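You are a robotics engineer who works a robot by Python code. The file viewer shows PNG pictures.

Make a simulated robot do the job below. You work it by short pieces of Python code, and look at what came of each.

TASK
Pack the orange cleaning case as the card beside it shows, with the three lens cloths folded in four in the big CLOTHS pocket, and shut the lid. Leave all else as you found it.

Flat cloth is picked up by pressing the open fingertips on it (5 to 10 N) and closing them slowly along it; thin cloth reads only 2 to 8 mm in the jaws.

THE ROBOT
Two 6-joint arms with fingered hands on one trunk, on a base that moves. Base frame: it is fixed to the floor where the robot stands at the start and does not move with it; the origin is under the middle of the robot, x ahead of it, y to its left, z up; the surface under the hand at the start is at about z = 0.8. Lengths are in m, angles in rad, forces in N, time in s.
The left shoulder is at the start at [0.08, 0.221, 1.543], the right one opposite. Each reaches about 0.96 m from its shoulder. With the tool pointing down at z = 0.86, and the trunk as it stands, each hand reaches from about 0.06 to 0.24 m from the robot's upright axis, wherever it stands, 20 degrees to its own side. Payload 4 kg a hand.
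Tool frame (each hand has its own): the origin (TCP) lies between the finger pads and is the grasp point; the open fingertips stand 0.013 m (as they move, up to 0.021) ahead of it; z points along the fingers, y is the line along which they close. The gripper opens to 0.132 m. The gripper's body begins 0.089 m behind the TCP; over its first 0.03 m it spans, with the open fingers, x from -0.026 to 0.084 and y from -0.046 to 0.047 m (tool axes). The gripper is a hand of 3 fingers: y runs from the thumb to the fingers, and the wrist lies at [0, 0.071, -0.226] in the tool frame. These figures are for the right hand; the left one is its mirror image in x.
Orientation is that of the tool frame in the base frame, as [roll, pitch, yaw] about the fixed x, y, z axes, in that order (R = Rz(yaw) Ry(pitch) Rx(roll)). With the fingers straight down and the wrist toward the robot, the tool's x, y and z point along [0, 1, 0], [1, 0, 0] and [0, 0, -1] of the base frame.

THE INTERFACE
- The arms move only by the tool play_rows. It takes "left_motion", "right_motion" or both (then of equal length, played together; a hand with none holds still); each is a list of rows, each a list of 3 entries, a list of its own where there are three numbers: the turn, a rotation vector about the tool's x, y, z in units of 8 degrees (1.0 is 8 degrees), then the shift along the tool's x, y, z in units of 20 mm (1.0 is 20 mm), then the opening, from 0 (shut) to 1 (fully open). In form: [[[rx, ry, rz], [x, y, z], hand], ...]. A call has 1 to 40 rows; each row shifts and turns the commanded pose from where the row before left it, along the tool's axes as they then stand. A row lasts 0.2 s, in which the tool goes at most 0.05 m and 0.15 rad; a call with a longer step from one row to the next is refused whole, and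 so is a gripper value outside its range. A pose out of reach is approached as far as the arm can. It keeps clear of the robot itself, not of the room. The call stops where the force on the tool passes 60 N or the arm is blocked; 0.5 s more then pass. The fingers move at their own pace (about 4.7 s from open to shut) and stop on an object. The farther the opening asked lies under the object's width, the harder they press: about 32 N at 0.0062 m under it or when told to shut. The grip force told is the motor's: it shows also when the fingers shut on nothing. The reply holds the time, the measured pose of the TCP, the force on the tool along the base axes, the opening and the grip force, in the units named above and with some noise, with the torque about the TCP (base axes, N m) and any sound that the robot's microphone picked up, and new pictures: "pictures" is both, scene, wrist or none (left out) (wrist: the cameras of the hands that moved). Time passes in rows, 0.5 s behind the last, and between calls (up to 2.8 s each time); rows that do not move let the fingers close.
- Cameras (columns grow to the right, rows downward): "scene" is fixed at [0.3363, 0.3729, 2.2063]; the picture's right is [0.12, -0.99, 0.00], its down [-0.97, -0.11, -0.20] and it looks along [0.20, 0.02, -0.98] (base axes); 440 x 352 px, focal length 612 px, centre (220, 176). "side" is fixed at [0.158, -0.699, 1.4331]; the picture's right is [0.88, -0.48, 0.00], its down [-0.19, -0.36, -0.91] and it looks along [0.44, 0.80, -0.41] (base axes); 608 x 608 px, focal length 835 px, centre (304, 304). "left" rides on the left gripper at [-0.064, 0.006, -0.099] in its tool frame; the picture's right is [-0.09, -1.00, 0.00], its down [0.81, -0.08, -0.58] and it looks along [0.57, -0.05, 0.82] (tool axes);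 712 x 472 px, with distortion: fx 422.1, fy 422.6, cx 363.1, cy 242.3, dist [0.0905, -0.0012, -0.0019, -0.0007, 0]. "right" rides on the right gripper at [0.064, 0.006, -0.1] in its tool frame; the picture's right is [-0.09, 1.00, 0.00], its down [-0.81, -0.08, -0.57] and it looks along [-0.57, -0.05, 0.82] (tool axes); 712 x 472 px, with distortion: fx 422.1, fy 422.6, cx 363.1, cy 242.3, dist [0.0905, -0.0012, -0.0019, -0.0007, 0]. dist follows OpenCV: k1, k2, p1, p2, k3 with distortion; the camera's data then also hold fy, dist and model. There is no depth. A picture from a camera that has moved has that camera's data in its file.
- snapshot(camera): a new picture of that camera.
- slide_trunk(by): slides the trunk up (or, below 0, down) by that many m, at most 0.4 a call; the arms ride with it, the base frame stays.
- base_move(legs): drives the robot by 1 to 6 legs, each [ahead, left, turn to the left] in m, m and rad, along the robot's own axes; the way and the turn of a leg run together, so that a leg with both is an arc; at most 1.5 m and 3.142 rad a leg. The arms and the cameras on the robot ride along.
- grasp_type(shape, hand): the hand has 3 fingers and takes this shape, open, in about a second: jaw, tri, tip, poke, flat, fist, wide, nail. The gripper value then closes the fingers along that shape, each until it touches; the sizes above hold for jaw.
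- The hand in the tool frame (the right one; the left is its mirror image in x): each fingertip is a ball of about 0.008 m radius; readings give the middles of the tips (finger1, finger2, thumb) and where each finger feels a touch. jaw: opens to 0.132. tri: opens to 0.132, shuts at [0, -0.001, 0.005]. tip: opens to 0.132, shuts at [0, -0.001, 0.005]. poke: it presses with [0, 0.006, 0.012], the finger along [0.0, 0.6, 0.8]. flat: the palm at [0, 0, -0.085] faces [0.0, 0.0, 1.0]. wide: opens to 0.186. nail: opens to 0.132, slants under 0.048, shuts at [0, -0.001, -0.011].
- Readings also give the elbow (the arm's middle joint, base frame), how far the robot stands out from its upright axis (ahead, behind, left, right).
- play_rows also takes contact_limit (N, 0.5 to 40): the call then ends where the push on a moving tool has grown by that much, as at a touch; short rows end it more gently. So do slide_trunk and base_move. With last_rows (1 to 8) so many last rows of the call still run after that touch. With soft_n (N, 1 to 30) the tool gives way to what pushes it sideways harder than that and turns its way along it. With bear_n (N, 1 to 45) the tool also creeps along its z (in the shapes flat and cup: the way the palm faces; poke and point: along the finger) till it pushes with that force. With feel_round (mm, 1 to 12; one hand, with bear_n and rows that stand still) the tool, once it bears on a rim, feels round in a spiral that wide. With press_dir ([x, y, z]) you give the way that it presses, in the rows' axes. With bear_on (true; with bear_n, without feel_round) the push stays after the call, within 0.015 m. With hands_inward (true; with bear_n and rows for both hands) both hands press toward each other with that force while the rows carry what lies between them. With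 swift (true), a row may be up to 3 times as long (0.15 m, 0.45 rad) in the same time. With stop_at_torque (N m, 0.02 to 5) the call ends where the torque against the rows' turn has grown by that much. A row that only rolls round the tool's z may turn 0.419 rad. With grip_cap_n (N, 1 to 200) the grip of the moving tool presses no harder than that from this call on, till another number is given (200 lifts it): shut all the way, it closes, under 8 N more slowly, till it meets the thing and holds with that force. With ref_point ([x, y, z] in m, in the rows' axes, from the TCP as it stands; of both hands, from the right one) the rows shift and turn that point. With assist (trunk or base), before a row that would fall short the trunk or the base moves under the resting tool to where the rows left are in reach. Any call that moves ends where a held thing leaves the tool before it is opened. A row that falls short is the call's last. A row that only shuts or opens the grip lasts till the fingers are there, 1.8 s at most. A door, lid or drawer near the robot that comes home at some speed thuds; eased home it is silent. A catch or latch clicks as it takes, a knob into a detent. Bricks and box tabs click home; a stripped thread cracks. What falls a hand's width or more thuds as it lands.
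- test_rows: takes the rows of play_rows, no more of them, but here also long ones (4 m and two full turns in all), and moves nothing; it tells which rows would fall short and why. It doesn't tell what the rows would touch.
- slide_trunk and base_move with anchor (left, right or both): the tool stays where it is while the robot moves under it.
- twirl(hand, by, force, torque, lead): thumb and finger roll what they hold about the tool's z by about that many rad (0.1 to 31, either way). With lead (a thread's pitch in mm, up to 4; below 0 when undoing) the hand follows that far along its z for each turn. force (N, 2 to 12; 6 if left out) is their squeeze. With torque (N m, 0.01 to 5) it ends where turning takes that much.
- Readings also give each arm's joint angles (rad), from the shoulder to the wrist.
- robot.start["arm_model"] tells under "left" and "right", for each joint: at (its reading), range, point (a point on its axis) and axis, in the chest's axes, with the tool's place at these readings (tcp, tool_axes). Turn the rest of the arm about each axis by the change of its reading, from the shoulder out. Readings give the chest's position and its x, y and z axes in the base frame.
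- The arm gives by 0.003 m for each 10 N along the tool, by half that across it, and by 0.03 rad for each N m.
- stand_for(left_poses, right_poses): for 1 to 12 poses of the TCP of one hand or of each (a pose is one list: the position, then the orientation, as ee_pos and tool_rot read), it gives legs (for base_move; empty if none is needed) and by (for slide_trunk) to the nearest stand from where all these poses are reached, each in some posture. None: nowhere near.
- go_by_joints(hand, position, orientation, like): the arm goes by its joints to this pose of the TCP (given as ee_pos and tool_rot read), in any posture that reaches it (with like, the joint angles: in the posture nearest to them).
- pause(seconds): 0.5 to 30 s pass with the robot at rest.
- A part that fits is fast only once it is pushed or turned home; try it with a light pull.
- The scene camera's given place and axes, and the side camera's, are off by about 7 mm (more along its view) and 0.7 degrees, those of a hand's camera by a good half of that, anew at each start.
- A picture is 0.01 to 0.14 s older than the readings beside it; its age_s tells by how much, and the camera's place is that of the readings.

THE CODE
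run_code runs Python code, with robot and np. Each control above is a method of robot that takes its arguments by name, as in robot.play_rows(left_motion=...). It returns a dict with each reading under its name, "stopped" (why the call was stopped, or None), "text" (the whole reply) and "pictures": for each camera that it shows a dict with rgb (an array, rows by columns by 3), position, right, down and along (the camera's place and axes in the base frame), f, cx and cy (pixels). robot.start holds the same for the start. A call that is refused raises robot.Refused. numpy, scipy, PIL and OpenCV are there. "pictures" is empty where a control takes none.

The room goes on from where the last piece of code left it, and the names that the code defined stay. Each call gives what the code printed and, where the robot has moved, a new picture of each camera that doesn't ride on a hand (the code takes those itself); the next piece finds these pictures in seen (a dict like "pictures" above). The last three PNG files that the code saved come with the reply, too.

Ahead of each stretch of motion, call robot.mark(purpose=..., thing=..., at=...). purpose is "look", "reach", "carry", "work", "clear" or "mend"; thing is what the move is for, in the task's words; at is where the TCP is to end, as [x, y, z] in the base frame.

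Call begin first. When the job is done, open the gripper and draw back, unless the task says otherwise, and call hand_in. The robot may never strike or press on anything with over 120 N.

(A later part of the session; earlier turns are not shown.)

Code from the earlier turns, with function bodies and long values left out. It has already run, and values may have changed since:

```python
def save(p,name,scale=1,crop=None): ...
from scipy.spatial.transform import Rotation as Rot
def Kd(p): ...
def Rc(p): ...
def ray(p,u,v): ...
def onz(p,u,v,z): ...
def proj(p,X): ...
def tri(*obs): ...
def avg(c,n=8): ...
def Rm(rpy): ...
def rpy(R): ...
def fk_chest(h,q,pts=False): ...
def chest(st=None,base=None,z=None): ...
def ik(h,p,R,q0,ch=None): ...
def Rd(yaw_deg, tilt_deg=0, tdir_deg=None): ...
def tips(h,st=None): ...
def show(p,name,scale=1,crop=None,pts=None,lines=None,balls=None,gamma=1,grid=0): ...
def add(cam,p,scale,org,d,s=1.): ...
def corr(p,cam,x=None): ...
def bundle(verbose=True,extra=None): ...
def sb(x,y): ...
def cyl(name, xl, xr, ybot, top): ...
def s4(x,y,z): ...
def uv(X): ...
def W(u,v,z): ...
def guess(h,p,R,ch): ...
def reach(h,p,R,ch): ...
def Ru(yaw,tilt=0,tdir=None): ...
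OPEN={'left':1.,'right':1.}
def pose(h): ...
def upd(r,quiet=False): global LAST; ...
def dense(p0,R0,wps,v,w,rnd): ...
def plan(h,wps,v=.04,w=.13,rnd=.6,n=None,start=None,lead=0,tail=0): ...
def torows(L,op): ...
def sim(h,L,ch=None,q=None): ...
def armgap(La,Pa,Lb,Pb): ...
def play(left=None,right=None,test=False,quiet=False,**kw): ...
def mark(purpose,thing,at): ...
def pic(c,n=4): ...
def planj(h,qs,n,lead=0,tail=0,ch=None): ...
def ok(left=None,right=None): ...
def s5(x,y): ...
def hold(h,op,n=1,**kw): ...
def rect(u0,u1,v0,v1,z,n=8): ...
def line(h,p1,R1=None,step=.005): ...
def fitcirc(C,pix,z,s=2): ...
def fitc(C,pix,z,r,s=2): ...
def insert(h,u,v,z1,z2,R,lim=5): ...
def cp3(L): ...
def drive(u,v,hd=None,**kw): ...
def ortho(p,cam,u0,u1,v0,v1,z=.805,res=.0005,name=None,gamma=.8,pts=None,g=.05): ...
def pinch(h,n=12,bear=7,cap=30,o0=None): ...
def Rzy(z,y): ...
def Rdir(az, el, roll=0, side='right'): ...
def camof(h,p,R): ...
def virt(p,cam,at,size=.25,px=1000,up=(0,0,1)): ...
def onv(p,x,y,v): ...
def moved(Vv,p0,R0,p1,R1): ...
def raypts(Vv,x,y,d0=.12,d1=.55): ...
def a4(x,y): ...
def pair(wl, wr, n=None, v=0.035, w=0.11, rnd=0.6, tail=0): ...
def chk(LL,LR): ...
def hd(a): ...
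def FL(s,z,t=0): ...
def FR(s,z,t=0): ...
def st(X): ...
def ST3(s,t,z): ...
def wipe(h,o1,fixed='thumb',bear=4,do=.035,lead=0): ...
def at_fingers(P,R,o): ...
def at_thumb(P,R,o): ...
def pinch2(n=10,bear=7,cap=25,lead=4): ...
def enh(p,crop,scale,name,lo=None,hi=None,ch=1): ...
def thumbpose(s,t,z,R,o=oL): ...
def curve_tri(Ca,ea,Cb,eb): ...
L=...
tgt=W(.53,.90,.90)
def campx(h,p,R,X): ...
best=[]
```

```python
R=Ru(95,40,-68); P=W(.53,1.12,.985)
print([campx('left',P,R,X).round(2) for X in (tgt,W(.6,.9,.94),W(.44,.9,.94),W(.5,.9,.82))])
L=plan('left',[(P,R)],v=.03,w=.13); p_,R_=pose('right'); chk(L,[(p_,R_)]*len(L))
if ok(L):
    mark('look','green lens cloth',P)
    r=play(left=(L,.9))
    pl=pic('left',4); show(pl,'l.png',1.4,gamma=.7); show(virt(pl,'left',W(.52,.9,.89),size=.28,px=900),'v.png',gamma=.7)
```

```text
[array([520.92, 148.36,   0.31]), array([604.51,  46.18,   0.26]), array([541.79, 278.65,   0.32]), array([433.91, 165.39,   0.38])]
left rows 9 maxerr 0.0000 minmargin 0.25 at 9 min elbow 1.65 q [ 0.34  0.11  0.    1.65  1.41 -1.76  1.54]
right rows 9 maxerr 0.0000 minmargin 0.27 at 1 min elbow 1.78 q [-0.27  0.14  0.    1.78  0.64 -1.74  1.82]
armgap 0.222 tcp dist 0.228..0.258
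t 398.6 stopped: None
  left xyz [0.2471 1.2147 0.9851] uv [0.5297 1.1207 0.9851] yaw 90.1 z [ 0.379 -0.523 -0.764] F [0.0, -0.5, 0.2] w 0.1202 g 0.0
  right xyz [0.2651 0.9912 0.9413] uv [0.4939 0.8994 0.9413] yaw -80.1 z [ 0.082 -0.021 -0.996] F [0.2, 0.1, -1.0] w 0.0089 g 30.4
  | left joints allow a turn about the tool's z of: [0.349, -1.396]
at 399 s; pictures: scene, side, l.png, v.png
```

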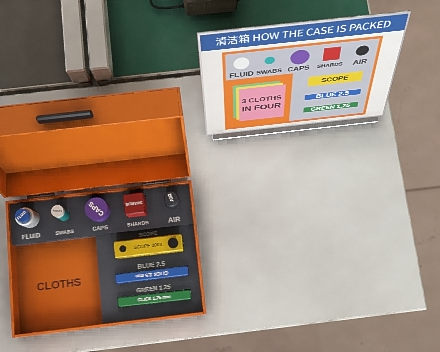

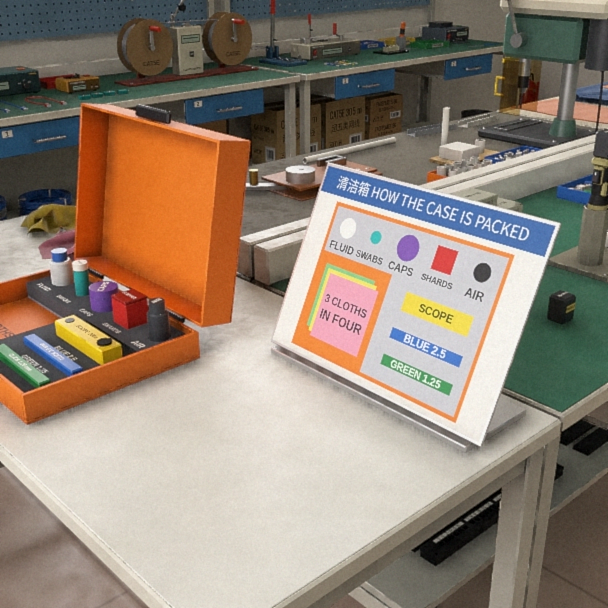

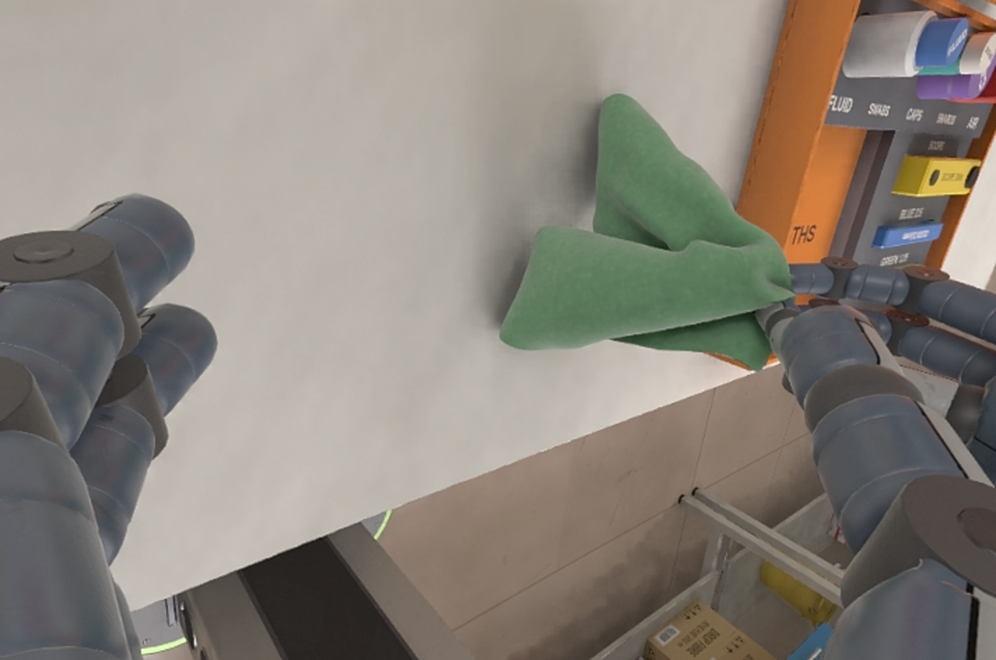

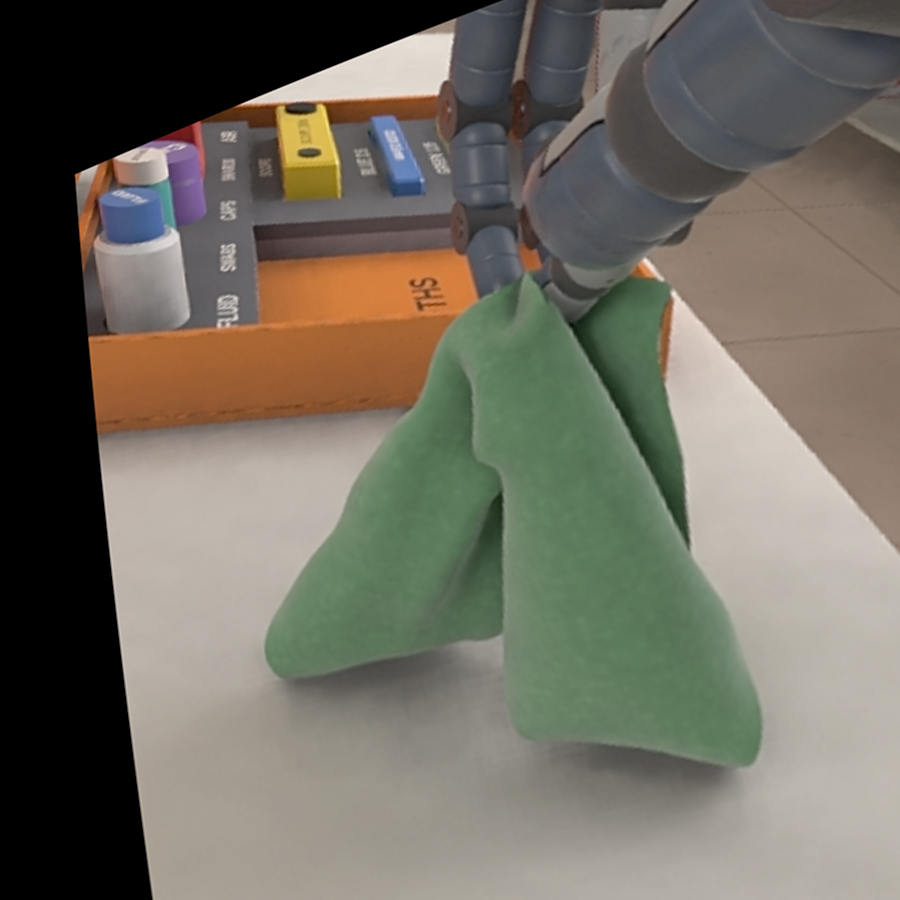

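```python
L=plan('right',[(W(.497,.885,.925),Ru(-80,5,-30)),(W(.503,.845,.895),Ru(-85,5,-30)),(W(.503,.845,.872),Ru(-88,3,-30))],v=.01,w=.1); sim('right',L)
if ok(right=L):
    mark('mend','green lens cloth',L[-1][0])
    r=play(right=L)
    pl=pic('left',3); show(virt(pl,'left',W(.52,.87,.84),size=.3,px=900),'v.png',gamma=.7); pr=pic('right',3); show(pr,'r.png',1.2,gamma=.7)
```

```text
right rows 12 maxerr 0.0000 minmargin 0.27 at 0 min elbow 1.62 q [-0.13  0.1   0.    1.62  0.66 -1.6   1.71]
t 401.4 stopped: None
  left xyz [0.2474 1.2142 0.9852] uv [0.5299 1.1201 0.9852] yaw 90.1 z [ 0.379 -0.523 -0.764] F [0.0, -0.4, 0.1] w 0.1202 g 0.1
  right xyz [0.2866 0.9407 0.8721] uv [0.5027 0.8452 0.8721] yaw -87.9 z [ 0.05  -0.014 -0.999] F [0.5, 0.3, -0.5] w 0.0089 g 30.7
  | right joints allow a turn about the tool's z of: [1.222, -0.698]
at 401 s; pictures: scene, side, v.png, r.png
```

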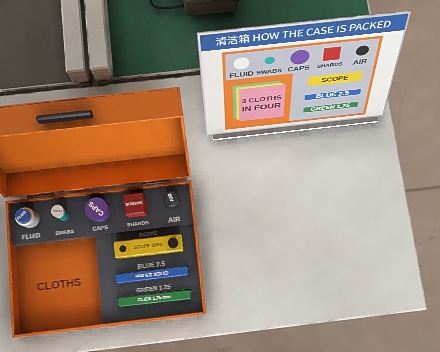

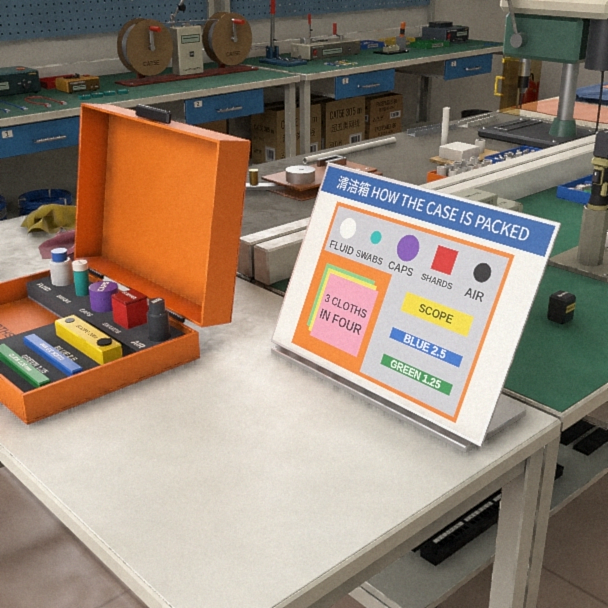

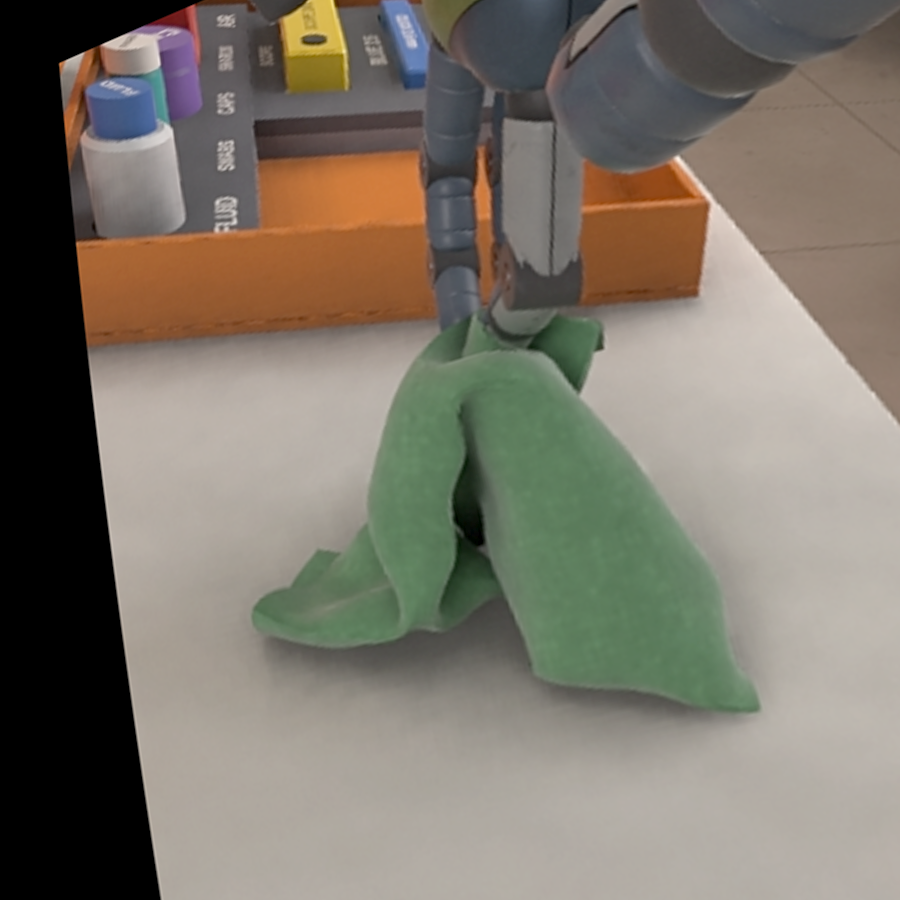

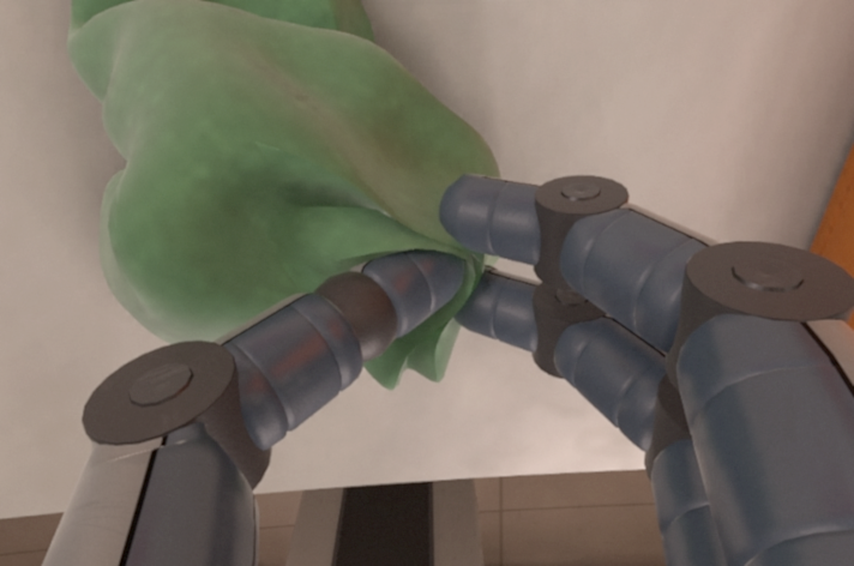

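```python
L=plan('right',[(W(.485,.825,.845),Ru(-75,3,-30)),(W(.475,.815,.822),Ru(-65))],v=.01,w=.1); sim('right',L)
if ok(right=L):
    play(right=L,quiet=True)
    hold('right',.35,1,quiet=True)
    p,R=pose('right')
    wr=[(p+[0,0,.05],R,.015),(W(.53,.82,.96),Ru(-90,28,20))]; wl=[(W(.53,1.11,.985),Ru(95,35,-55)),(W(.53,1.07,.98),Ru(88,32,-25))]
    LL,LR=pair(wl,wr,v=.025,w=.1); chk(LL,LR)
    if ok(LL,LR):
        r=play((LL,.9),(LR,np.minimum(.35+.04*np.arange(len(LR)-1),.7)))
        pl=pic('left',3); pr=pic('right',3); show(pl,'l.png',1.3,gamma=.7); show(pr,'r.png',1.3,gamma=.7)
```

```text
right rows 9 maxerr 0.0000 minmargin 0.20 at 9 min elbow 1.44 q [-0.06  0.12  0.    1.44  0.66 -1.81  1.28]
left rows 11 maxerr 0.0000 minmargin 0.25 at 0 min elbow 1.65 q [ 0.06 -0.06  0.    1.97  0.96 -1.5   1.41]
right rows 11 maxerr 0.0000 minmargin 0.11 at 3 min elbow 1.44 q [ 0.03 -0.06  0.    1.94  0.88 -1.47  1.47]
armgap 0.251 tcp dist 0.251..0.350
t 407.4 stopped: None
  left xyz [0.2596 1.1655 0.9801] uv [0.5301 1.0699 0.9801] yaw 84.9 z [ 0.516 -0.1   -0.851] F [-0.8, 0.0, 0.0] w 0.1202 g 0.0
  right xyz [0.3193 0.9229 0.9602] uv [0.5302 0.8201 0.9602] yaw -88.0 z [ 0.392  0.258 -0.883] F [0.0, -0.8, -0.5] w 0.092 g 0.0
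  | left joints allow a turn about the tool's z of: [0.873, -1.396]
  | right joints allow a turn about the tool's z of: [1.222, -0.873]
at 407 s; pictures: scene, side, l.png, r.png
```

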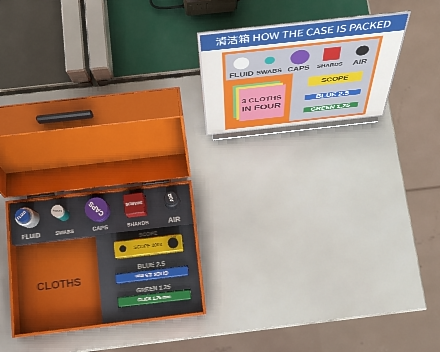

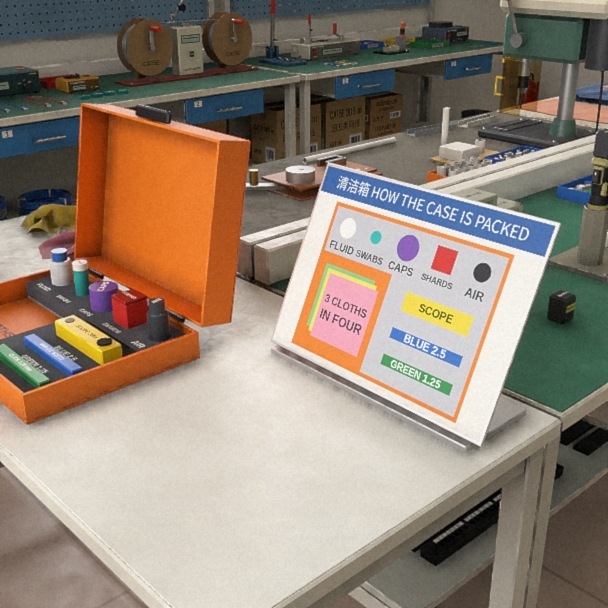

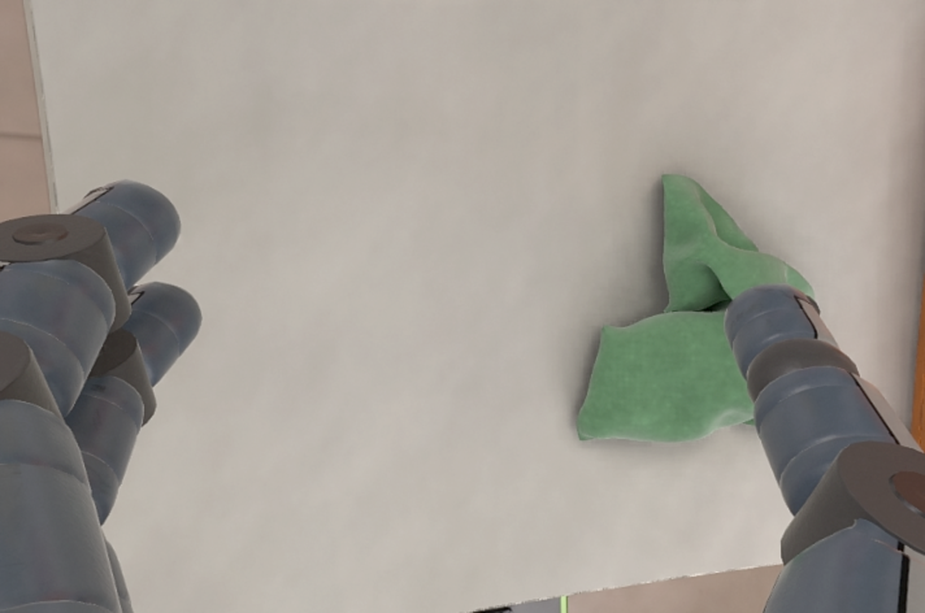

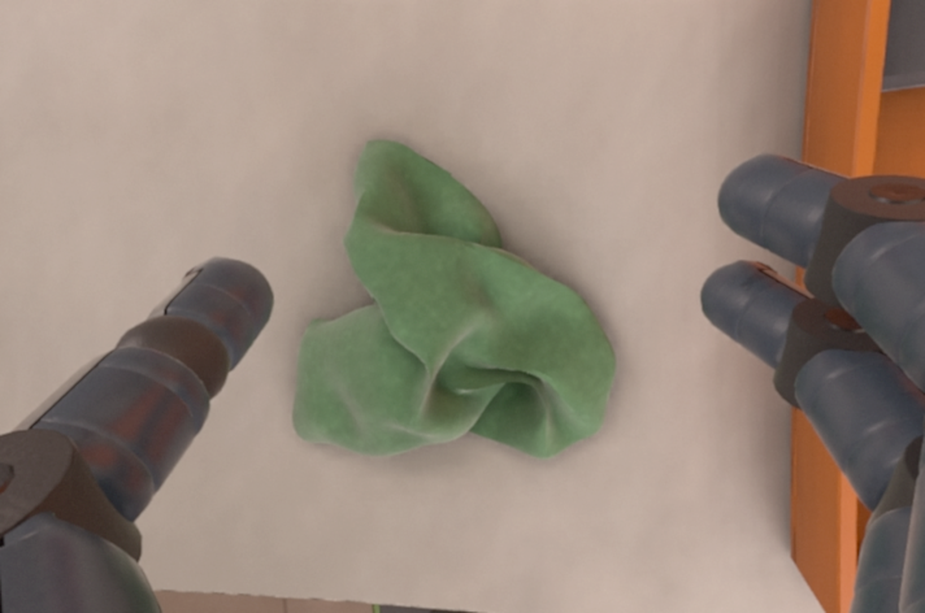

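```python
pl=pic('left',8); pr=pic('right',8); Cl=corr(pl,'left'); Cr=corr(pr,'right')
show(pr,'r.png',3.5,crop=(200,85,500,375),gamma=.8,grid=50); show(pl,'l.png',4,crop=(420,110,660,360),gamma=.65,grid=50)
ortho(pr,'right',.42,.64,.75,.97,z=.812,res=.00025,name='b.png',gamma=.8)
for nm,a,b in (('T1',(665,176),(370,143)),('T3',(605,327),(308,325)),('T2',(580,438),(296,430))):
    X,res=tri((Cl,a[0]/1.3,a[1]/1.3),(Cr,b[0]/1.3,b[1]/1.3)); print(nm,uv(X),res)
```

```text
T1 [0.5839 0.9041 0.8019] [0.0004, 0.0004]
T3 [0.4957 0.9439 0.8103] [0.0012, 0.0012]
T2 [0.4338 0.9584 0.8093] [0.002, 0.002]
at 407 s; pictures: r.png, l.png, b.png
```

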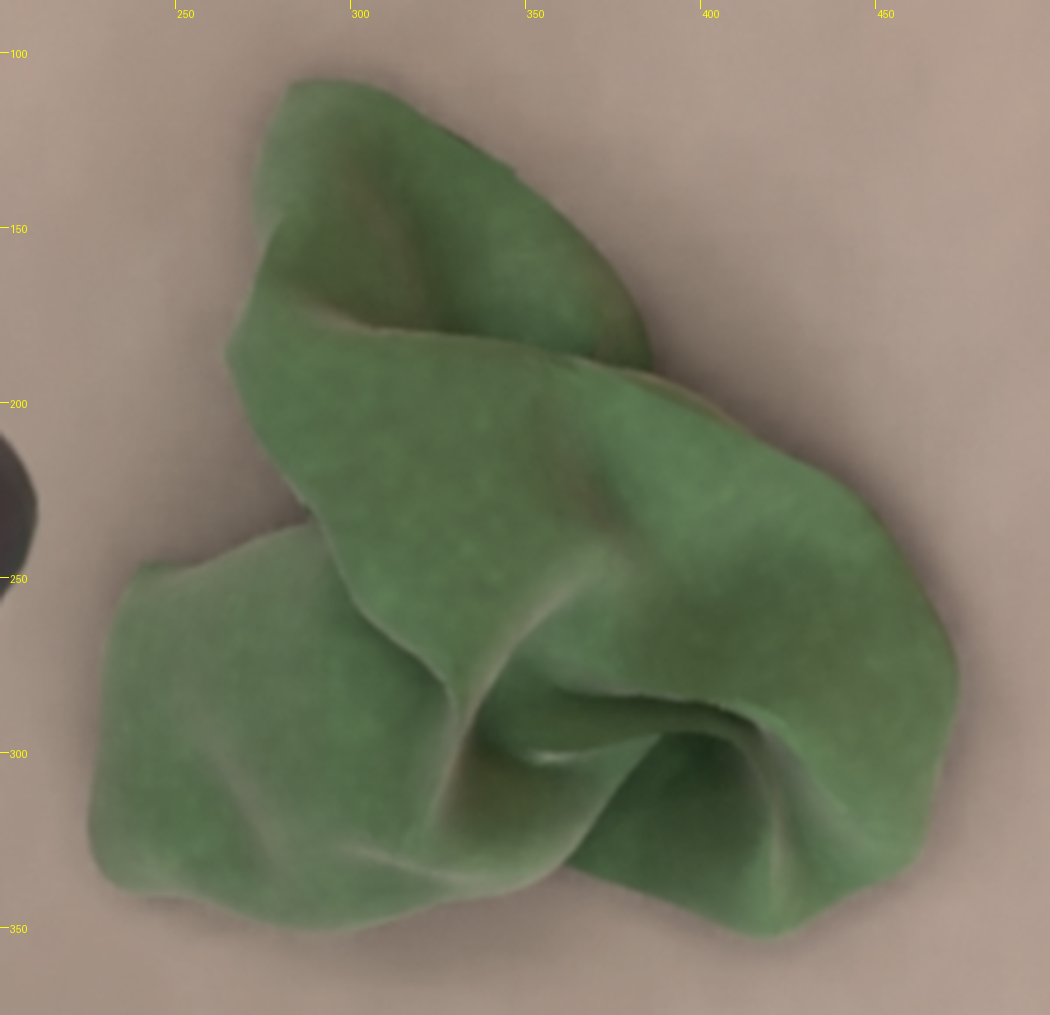

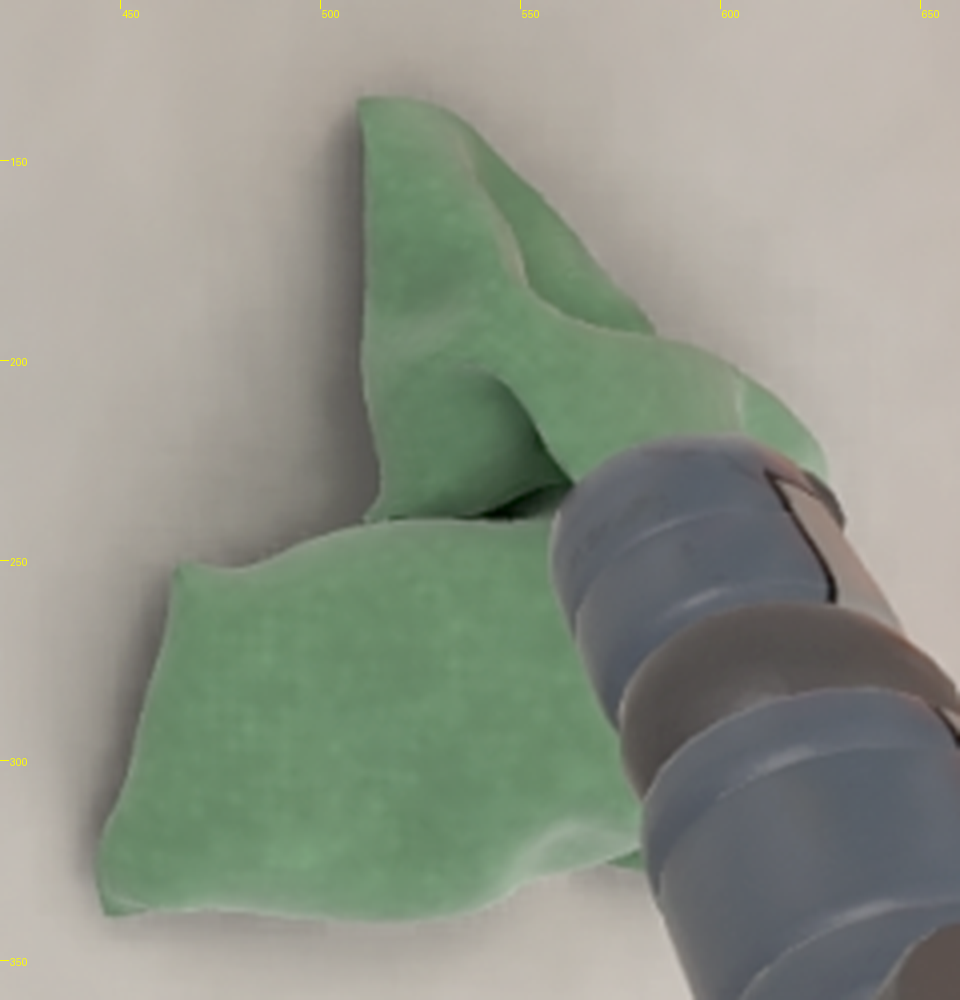

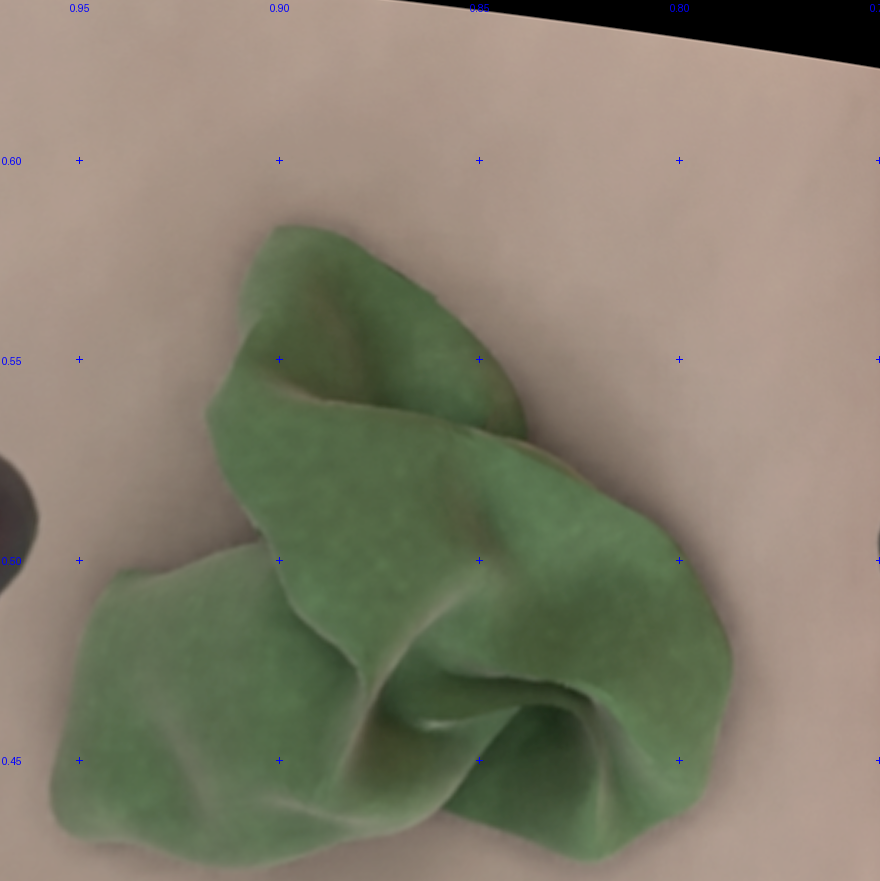

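```python
P=W(.566,.897,.8185); Rr=Ru(-92)
L=plan('right',[(P+[0,0,.04],Rr),(P,Rr,.01)],v=.02); p_,R_=pose('left'); chk([(p_,R_)]*len(L),L)
op=np.maximum(OPEN['right']-.045*np.arange(1,len(L)),.26); print(op)
if ok(right=(L,op)):
    mark('mend','green lens cloth',P)
    play(right=(L,op),quiet=True,contact_limit=None) if False else play(right=(L,op))
    pr=pic('right',2); show(pr,'r0.png',1.2,gamma=.7); pl=pic('left',2); show(pl,'l.png',1.2,gamma=.7)
```

```text
left rows 14 maxerr 0.0000 minmargin 0.50 at 0 min elbow 1.97 q [ 0.06 -0.06  0.    1.97  0.96 -1.51  1.42]
right rows 14 maxerr 0.0000 minmargin 0.54 at 4 min elbow 1.15 q [-0.2   0.33  0.    1.15  0.69 -1.35  1.7 ]
armgap 0.179 tcp dist 0.215..0.251
[0.655 0.61  0.565 0.52  0.475 0.43  0.385 0.34  0.295 0.26  0.26  0.26  0.26  0.26 ]
t 410.5 stopped: None
  left xyz [0.2595 1.1656 0.9803] uv [0.53   1.0701 0.9803] yaw 84.9 z [ 0.516 -0.1   -0.851] F [-0.7, -0.1, 0.0] w 0.1202 g 0.0
  right xyz [0.3355 1.006  0.8189] uv [0.5658 0.8969 0.8189] yaw -91.8 z [-0.  0. -1.] F [0.2, 0.1, -0.7] w 0.0344 g 0.2
  | right joints allow a turn about the tool's z of: [1.047, -4.887]
at 410 s; pictures: scene, side, r0.png, l.png
```

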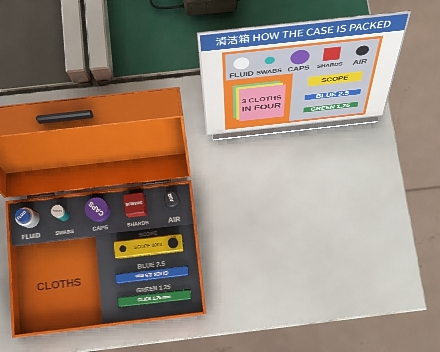

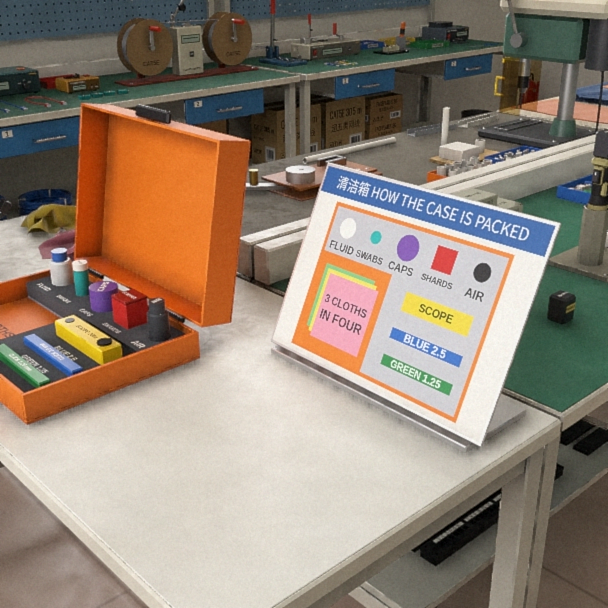

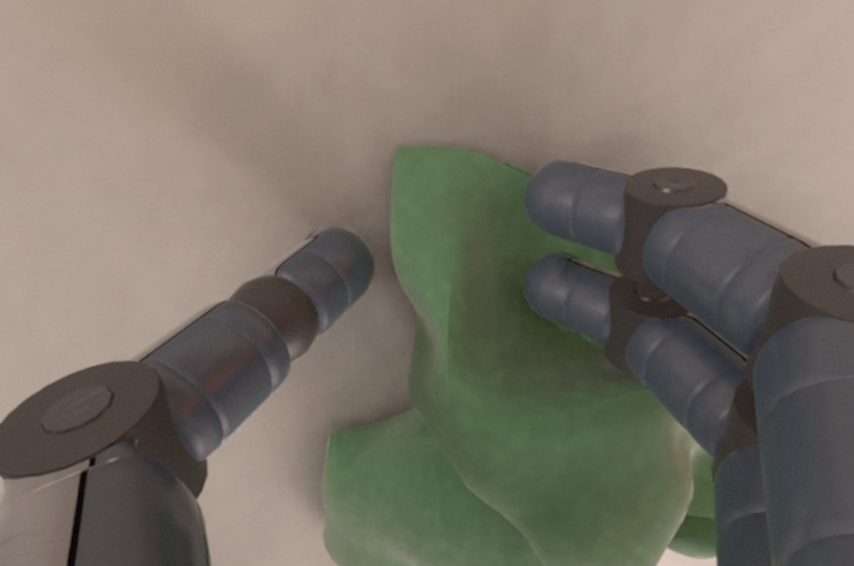

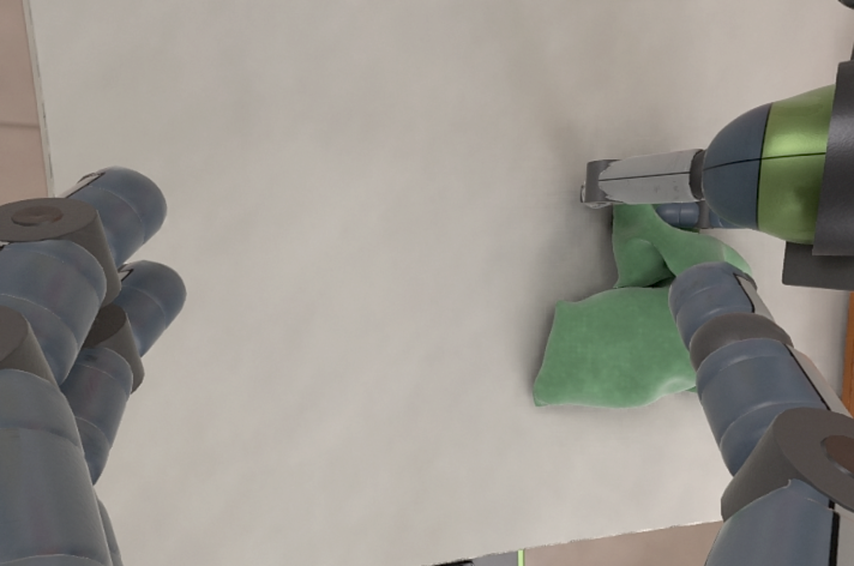

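```python
p,R=pose('right'); p2=p-[0,0,.0025]; op=np.r_[.26,np.linspace(.26,0,8)[1:],0,0]
r=play(right=([(p,R)]+[(p2,R)]*len(op),op),grip_cap_n=20)
pr=pic('right',2); show(pr,'r0.png',1,gamma=.7)
L=plan('right',[(W(.575,.893,.845),Ru(-94)),(W(.625,.855,.875),Ru(-108))],v=.014)
if ok(right=L):
    r=play(right=L)
    pr=pic('right',3); show(pr,'r.png',1.3,gamma=.7); pl=pic('left',3); show(pl,'l.png',1.4,gamma=.7)
```

```text
t 413.1 stopped: None
  left xyz [0.2595 1.1656 0.9803] uv [0.53   1.0701 0.9803] yaw 84.9 z [ 0.516 -0.1   -0.851] F [-0.7, -0.1, 0.0] w 0.1202 g 0.1
  right xyz [0.3355 1.0063 0.8162] uv [0.5659 0.8972 0.8162] yaw -91.8 z [-0.  0. -1.] F [-0.1, -0.4, -0.3] w 0.0124 g 19.8
  | left_mean force: [-0.77, -0.05, 0.0]
  | right_mean force: [-0.07, -0.46, -0.2]
  | right joints allow a turn about the tool's z of: [1.047, -4.887]
t 415.7 stopped: None
  left xyz [0.2595 1.1655 0.9803] uv [0.53   1.07   0.9803] yaw 84.9 z [ 0.516 -0.1   -0.851] F [-0.7, 0.2, 0.0] w 0.1202 g 0.0
  right xyz [0.4027 0.9793 0.8748] uv [0.6247 0.855  0.8748] yaw -108.1 z [ 0.     0.002 -1.   ] F [-0.1, -0.8, -0.7] w 0.0106 g 20.0
  | right joints allow a turn about the tool's z of: [0.873, -5.061]
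at 417 s; pictures: scene, side, r0.png, r.png, l.png
```

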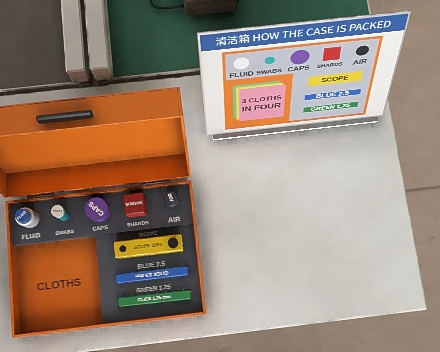

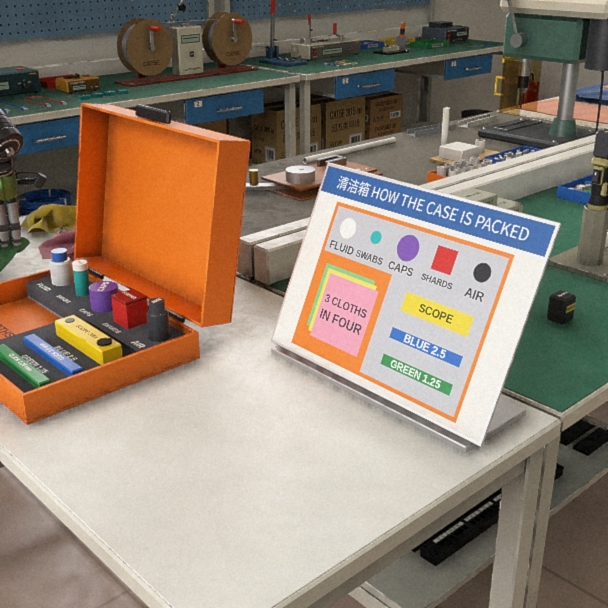

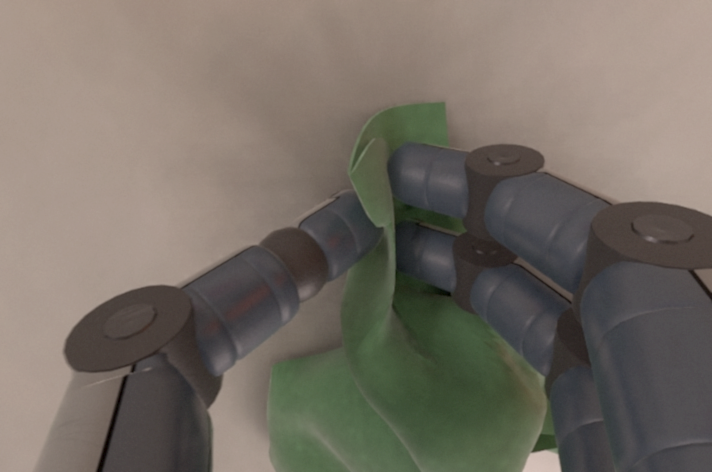

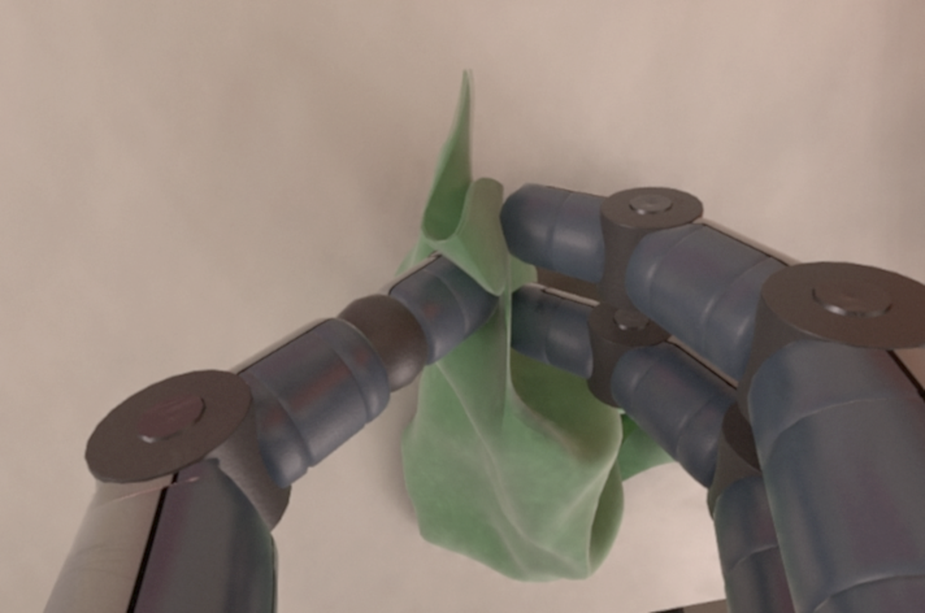

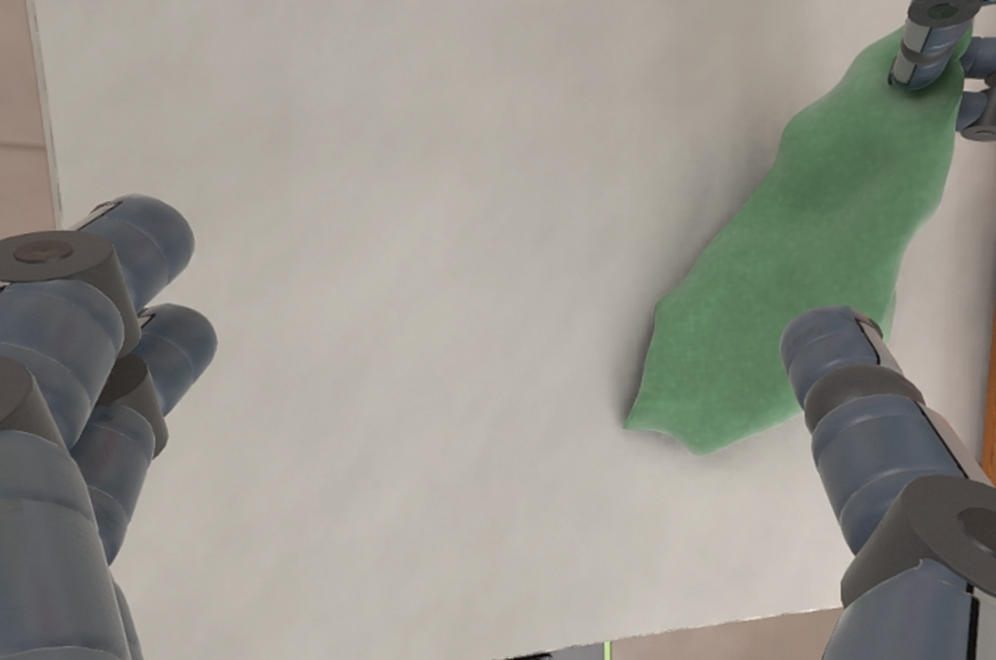

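```python
Rl=Ru(95,52,-45); Pl=W(.55,1.16,1.03)
wr=[(W(.59,.865,.98),Ru(-90,10,0)),(W(.55,.86,1.11),Ru(-55,35,-20))]; wl=[(W(.54,1.12,1.0),Ru(90,42,-35)),(Pl,Rl)]
LL,LR=pair(wl,wr,v=.025,w=.1); chk(LL,LR)
print([campx('left',Pl,Rl,W(.55,.86,z)).round(2) for z in (1.1,.95,.82)])
print(ok(LL,LR))
best=[]
for yaw in (40,60,80,100):
  for tilt in (50,65,80):
    for td in (-30,-50,-70):
      for P in ((.58,1.17,1.03),(.66,1.15,1.03),(.66,1.15,1.1)):
        R=Ru(yaw,tilt,td); a=np.array([campx('left',W(*P),R,W(.55,.86,z)) for z in (1.08,.95,.82)])
        if (a[:,1]>20).all() and (a[:,1]<210).all() and (a[:,0]>30).all() and (a[:,0]<690).all():
            q,m=reach('left',W(*P),R,chest())
            if m>.1: best.append((round(float(Rot.from_matrix(R@pose('left')[1].T).magnitude()),2),yaw,tilt,td,P,a[:,:2].round().tolist(),round(float(m),2)))
for b in sorted(best)[:6]: print(b)
```

```text
left rows 15 maxerr 0.0000 minmargin 0.32 at 15 min elbow 1.77 q [ 0.45  0.04  0.    1.77  1.51 -1.69  1.27]
right rows 15 maxerr 0.0000 minmargin -0.11 at 15 min elbow 1.21 q [-0.32  0.28  0.    2.12  0.34 -2.12  1.38]
armgap 0.235 tcp dist 0.254..0.310
[array([812.5 , 209.54,   0.26]), array([564.13, 220.35,   0.37]), array([446.37, 225.47,   0.47])]
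right hand would fall short: row 12, 13, 14 (row 12: joint 5 at its end (1 is at the shoulder); short by 0.004 m and 0.017 rad; the last pose is in reach with the trunk moved by 0.05 m; with assist the robot looks for a place from which the rows are in reach)
left fingertips at the last pose, as now bent (base frame): [[0.266, 1.314, 0.991], [0.247, 1.304, 0.98], [0.265, 1.201, 1.068]]
right fingertips at the last pose, as now bent (base frame): [[0.344, 0.968, 1.116], [0.33, 0.951, 1.107], [0.325, 0.97, 1.107]]
False
at 420 s; pictures: scene, side
```

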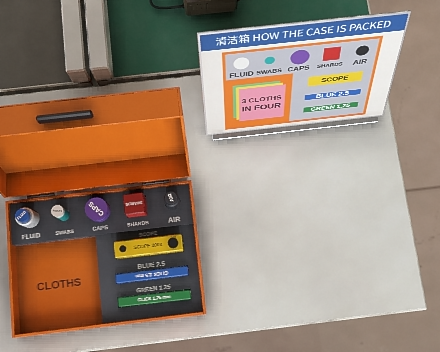

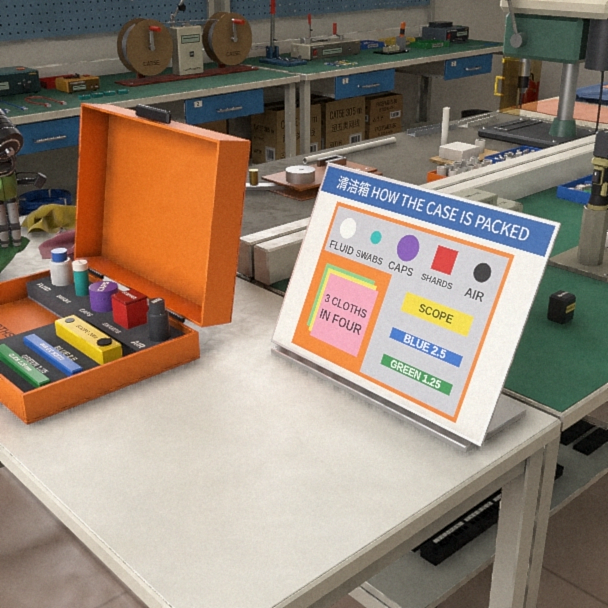

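```python
Rl=Ru(95,44,-62); Pl=W(.58,1.14,1.0)
wr=[(W(.595,.86,.98),Ru(-92,10,0)),(W(.56,.865,1.105),Ru(-68,32,-10))]; wl=[(W(.555,1.11,.99),Ru(92,37,-45)),(Pl,Rl)]
LL,LR=pair(wl,wr,v=.025,w=.1); chk(LL,LR)
print([campx('left',Pl,Rl,W(.56,.865,z)).round(2) for z in (1.05,.95,.82)])
if ok(LL,LR):
    mark('mend','green lens cloth',LR[-1][0])
    r=play((LL,1.),LR)
    pl=pic('left',3); pr=pic('right',3); show(pl,'l.png',1.3,gamma=.7); show(pr,'r.png',1.2,gamma=.7); show(virt(pl,'left',W(.56,.865,.93),size=.3,px=900),'v.png',gamma=.7)
```

```text
left rows 13 maxerr 0.0000 minmargin 0.28 at 13 min elbow 1.52 q [ 0.36  0.22  0.    1.52  1.45 -1.73  1.45]
right rows 13 maxerr 0.0000 minmargin 0.07 at 13 min elbow 1.21 q [-0.24  0.24  0.    2.12  0.5  -1.94  1.55]
armgap 0.235 tcp dist 0.249..0.295
[array([743.02, 220.57,   0.27]), array([579.42, 193.96,   0.34]), array([447.91, 172.58,   0.43])]
t 425.5 stopped: None
  left xyz [0.291  1.2456 0.9994] uv [0.5797 1.1402 0.9994] yaw 87.4 z [ 0.461 -0.519 -0.72 ] F [-0.8, -1.2, -0.1] w 0.1319 g 0.0
  right xyz [0.337  0.9741 1.1051] uv [0.5596 0.8656 1.1051] yaw -72.0 z [ 0.526  0.033 -0.85 ] F [0.0, -0.5, -2.6] w 0.009 g 20.2
  | left joints allow a turn about the tool's z of: [0.349, -1.396]
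  | right joints allow a turn about the tool's z of: [1.396, 0.0]
at 426 s; pictures: scene, side, l.png, r.png, v.png
```

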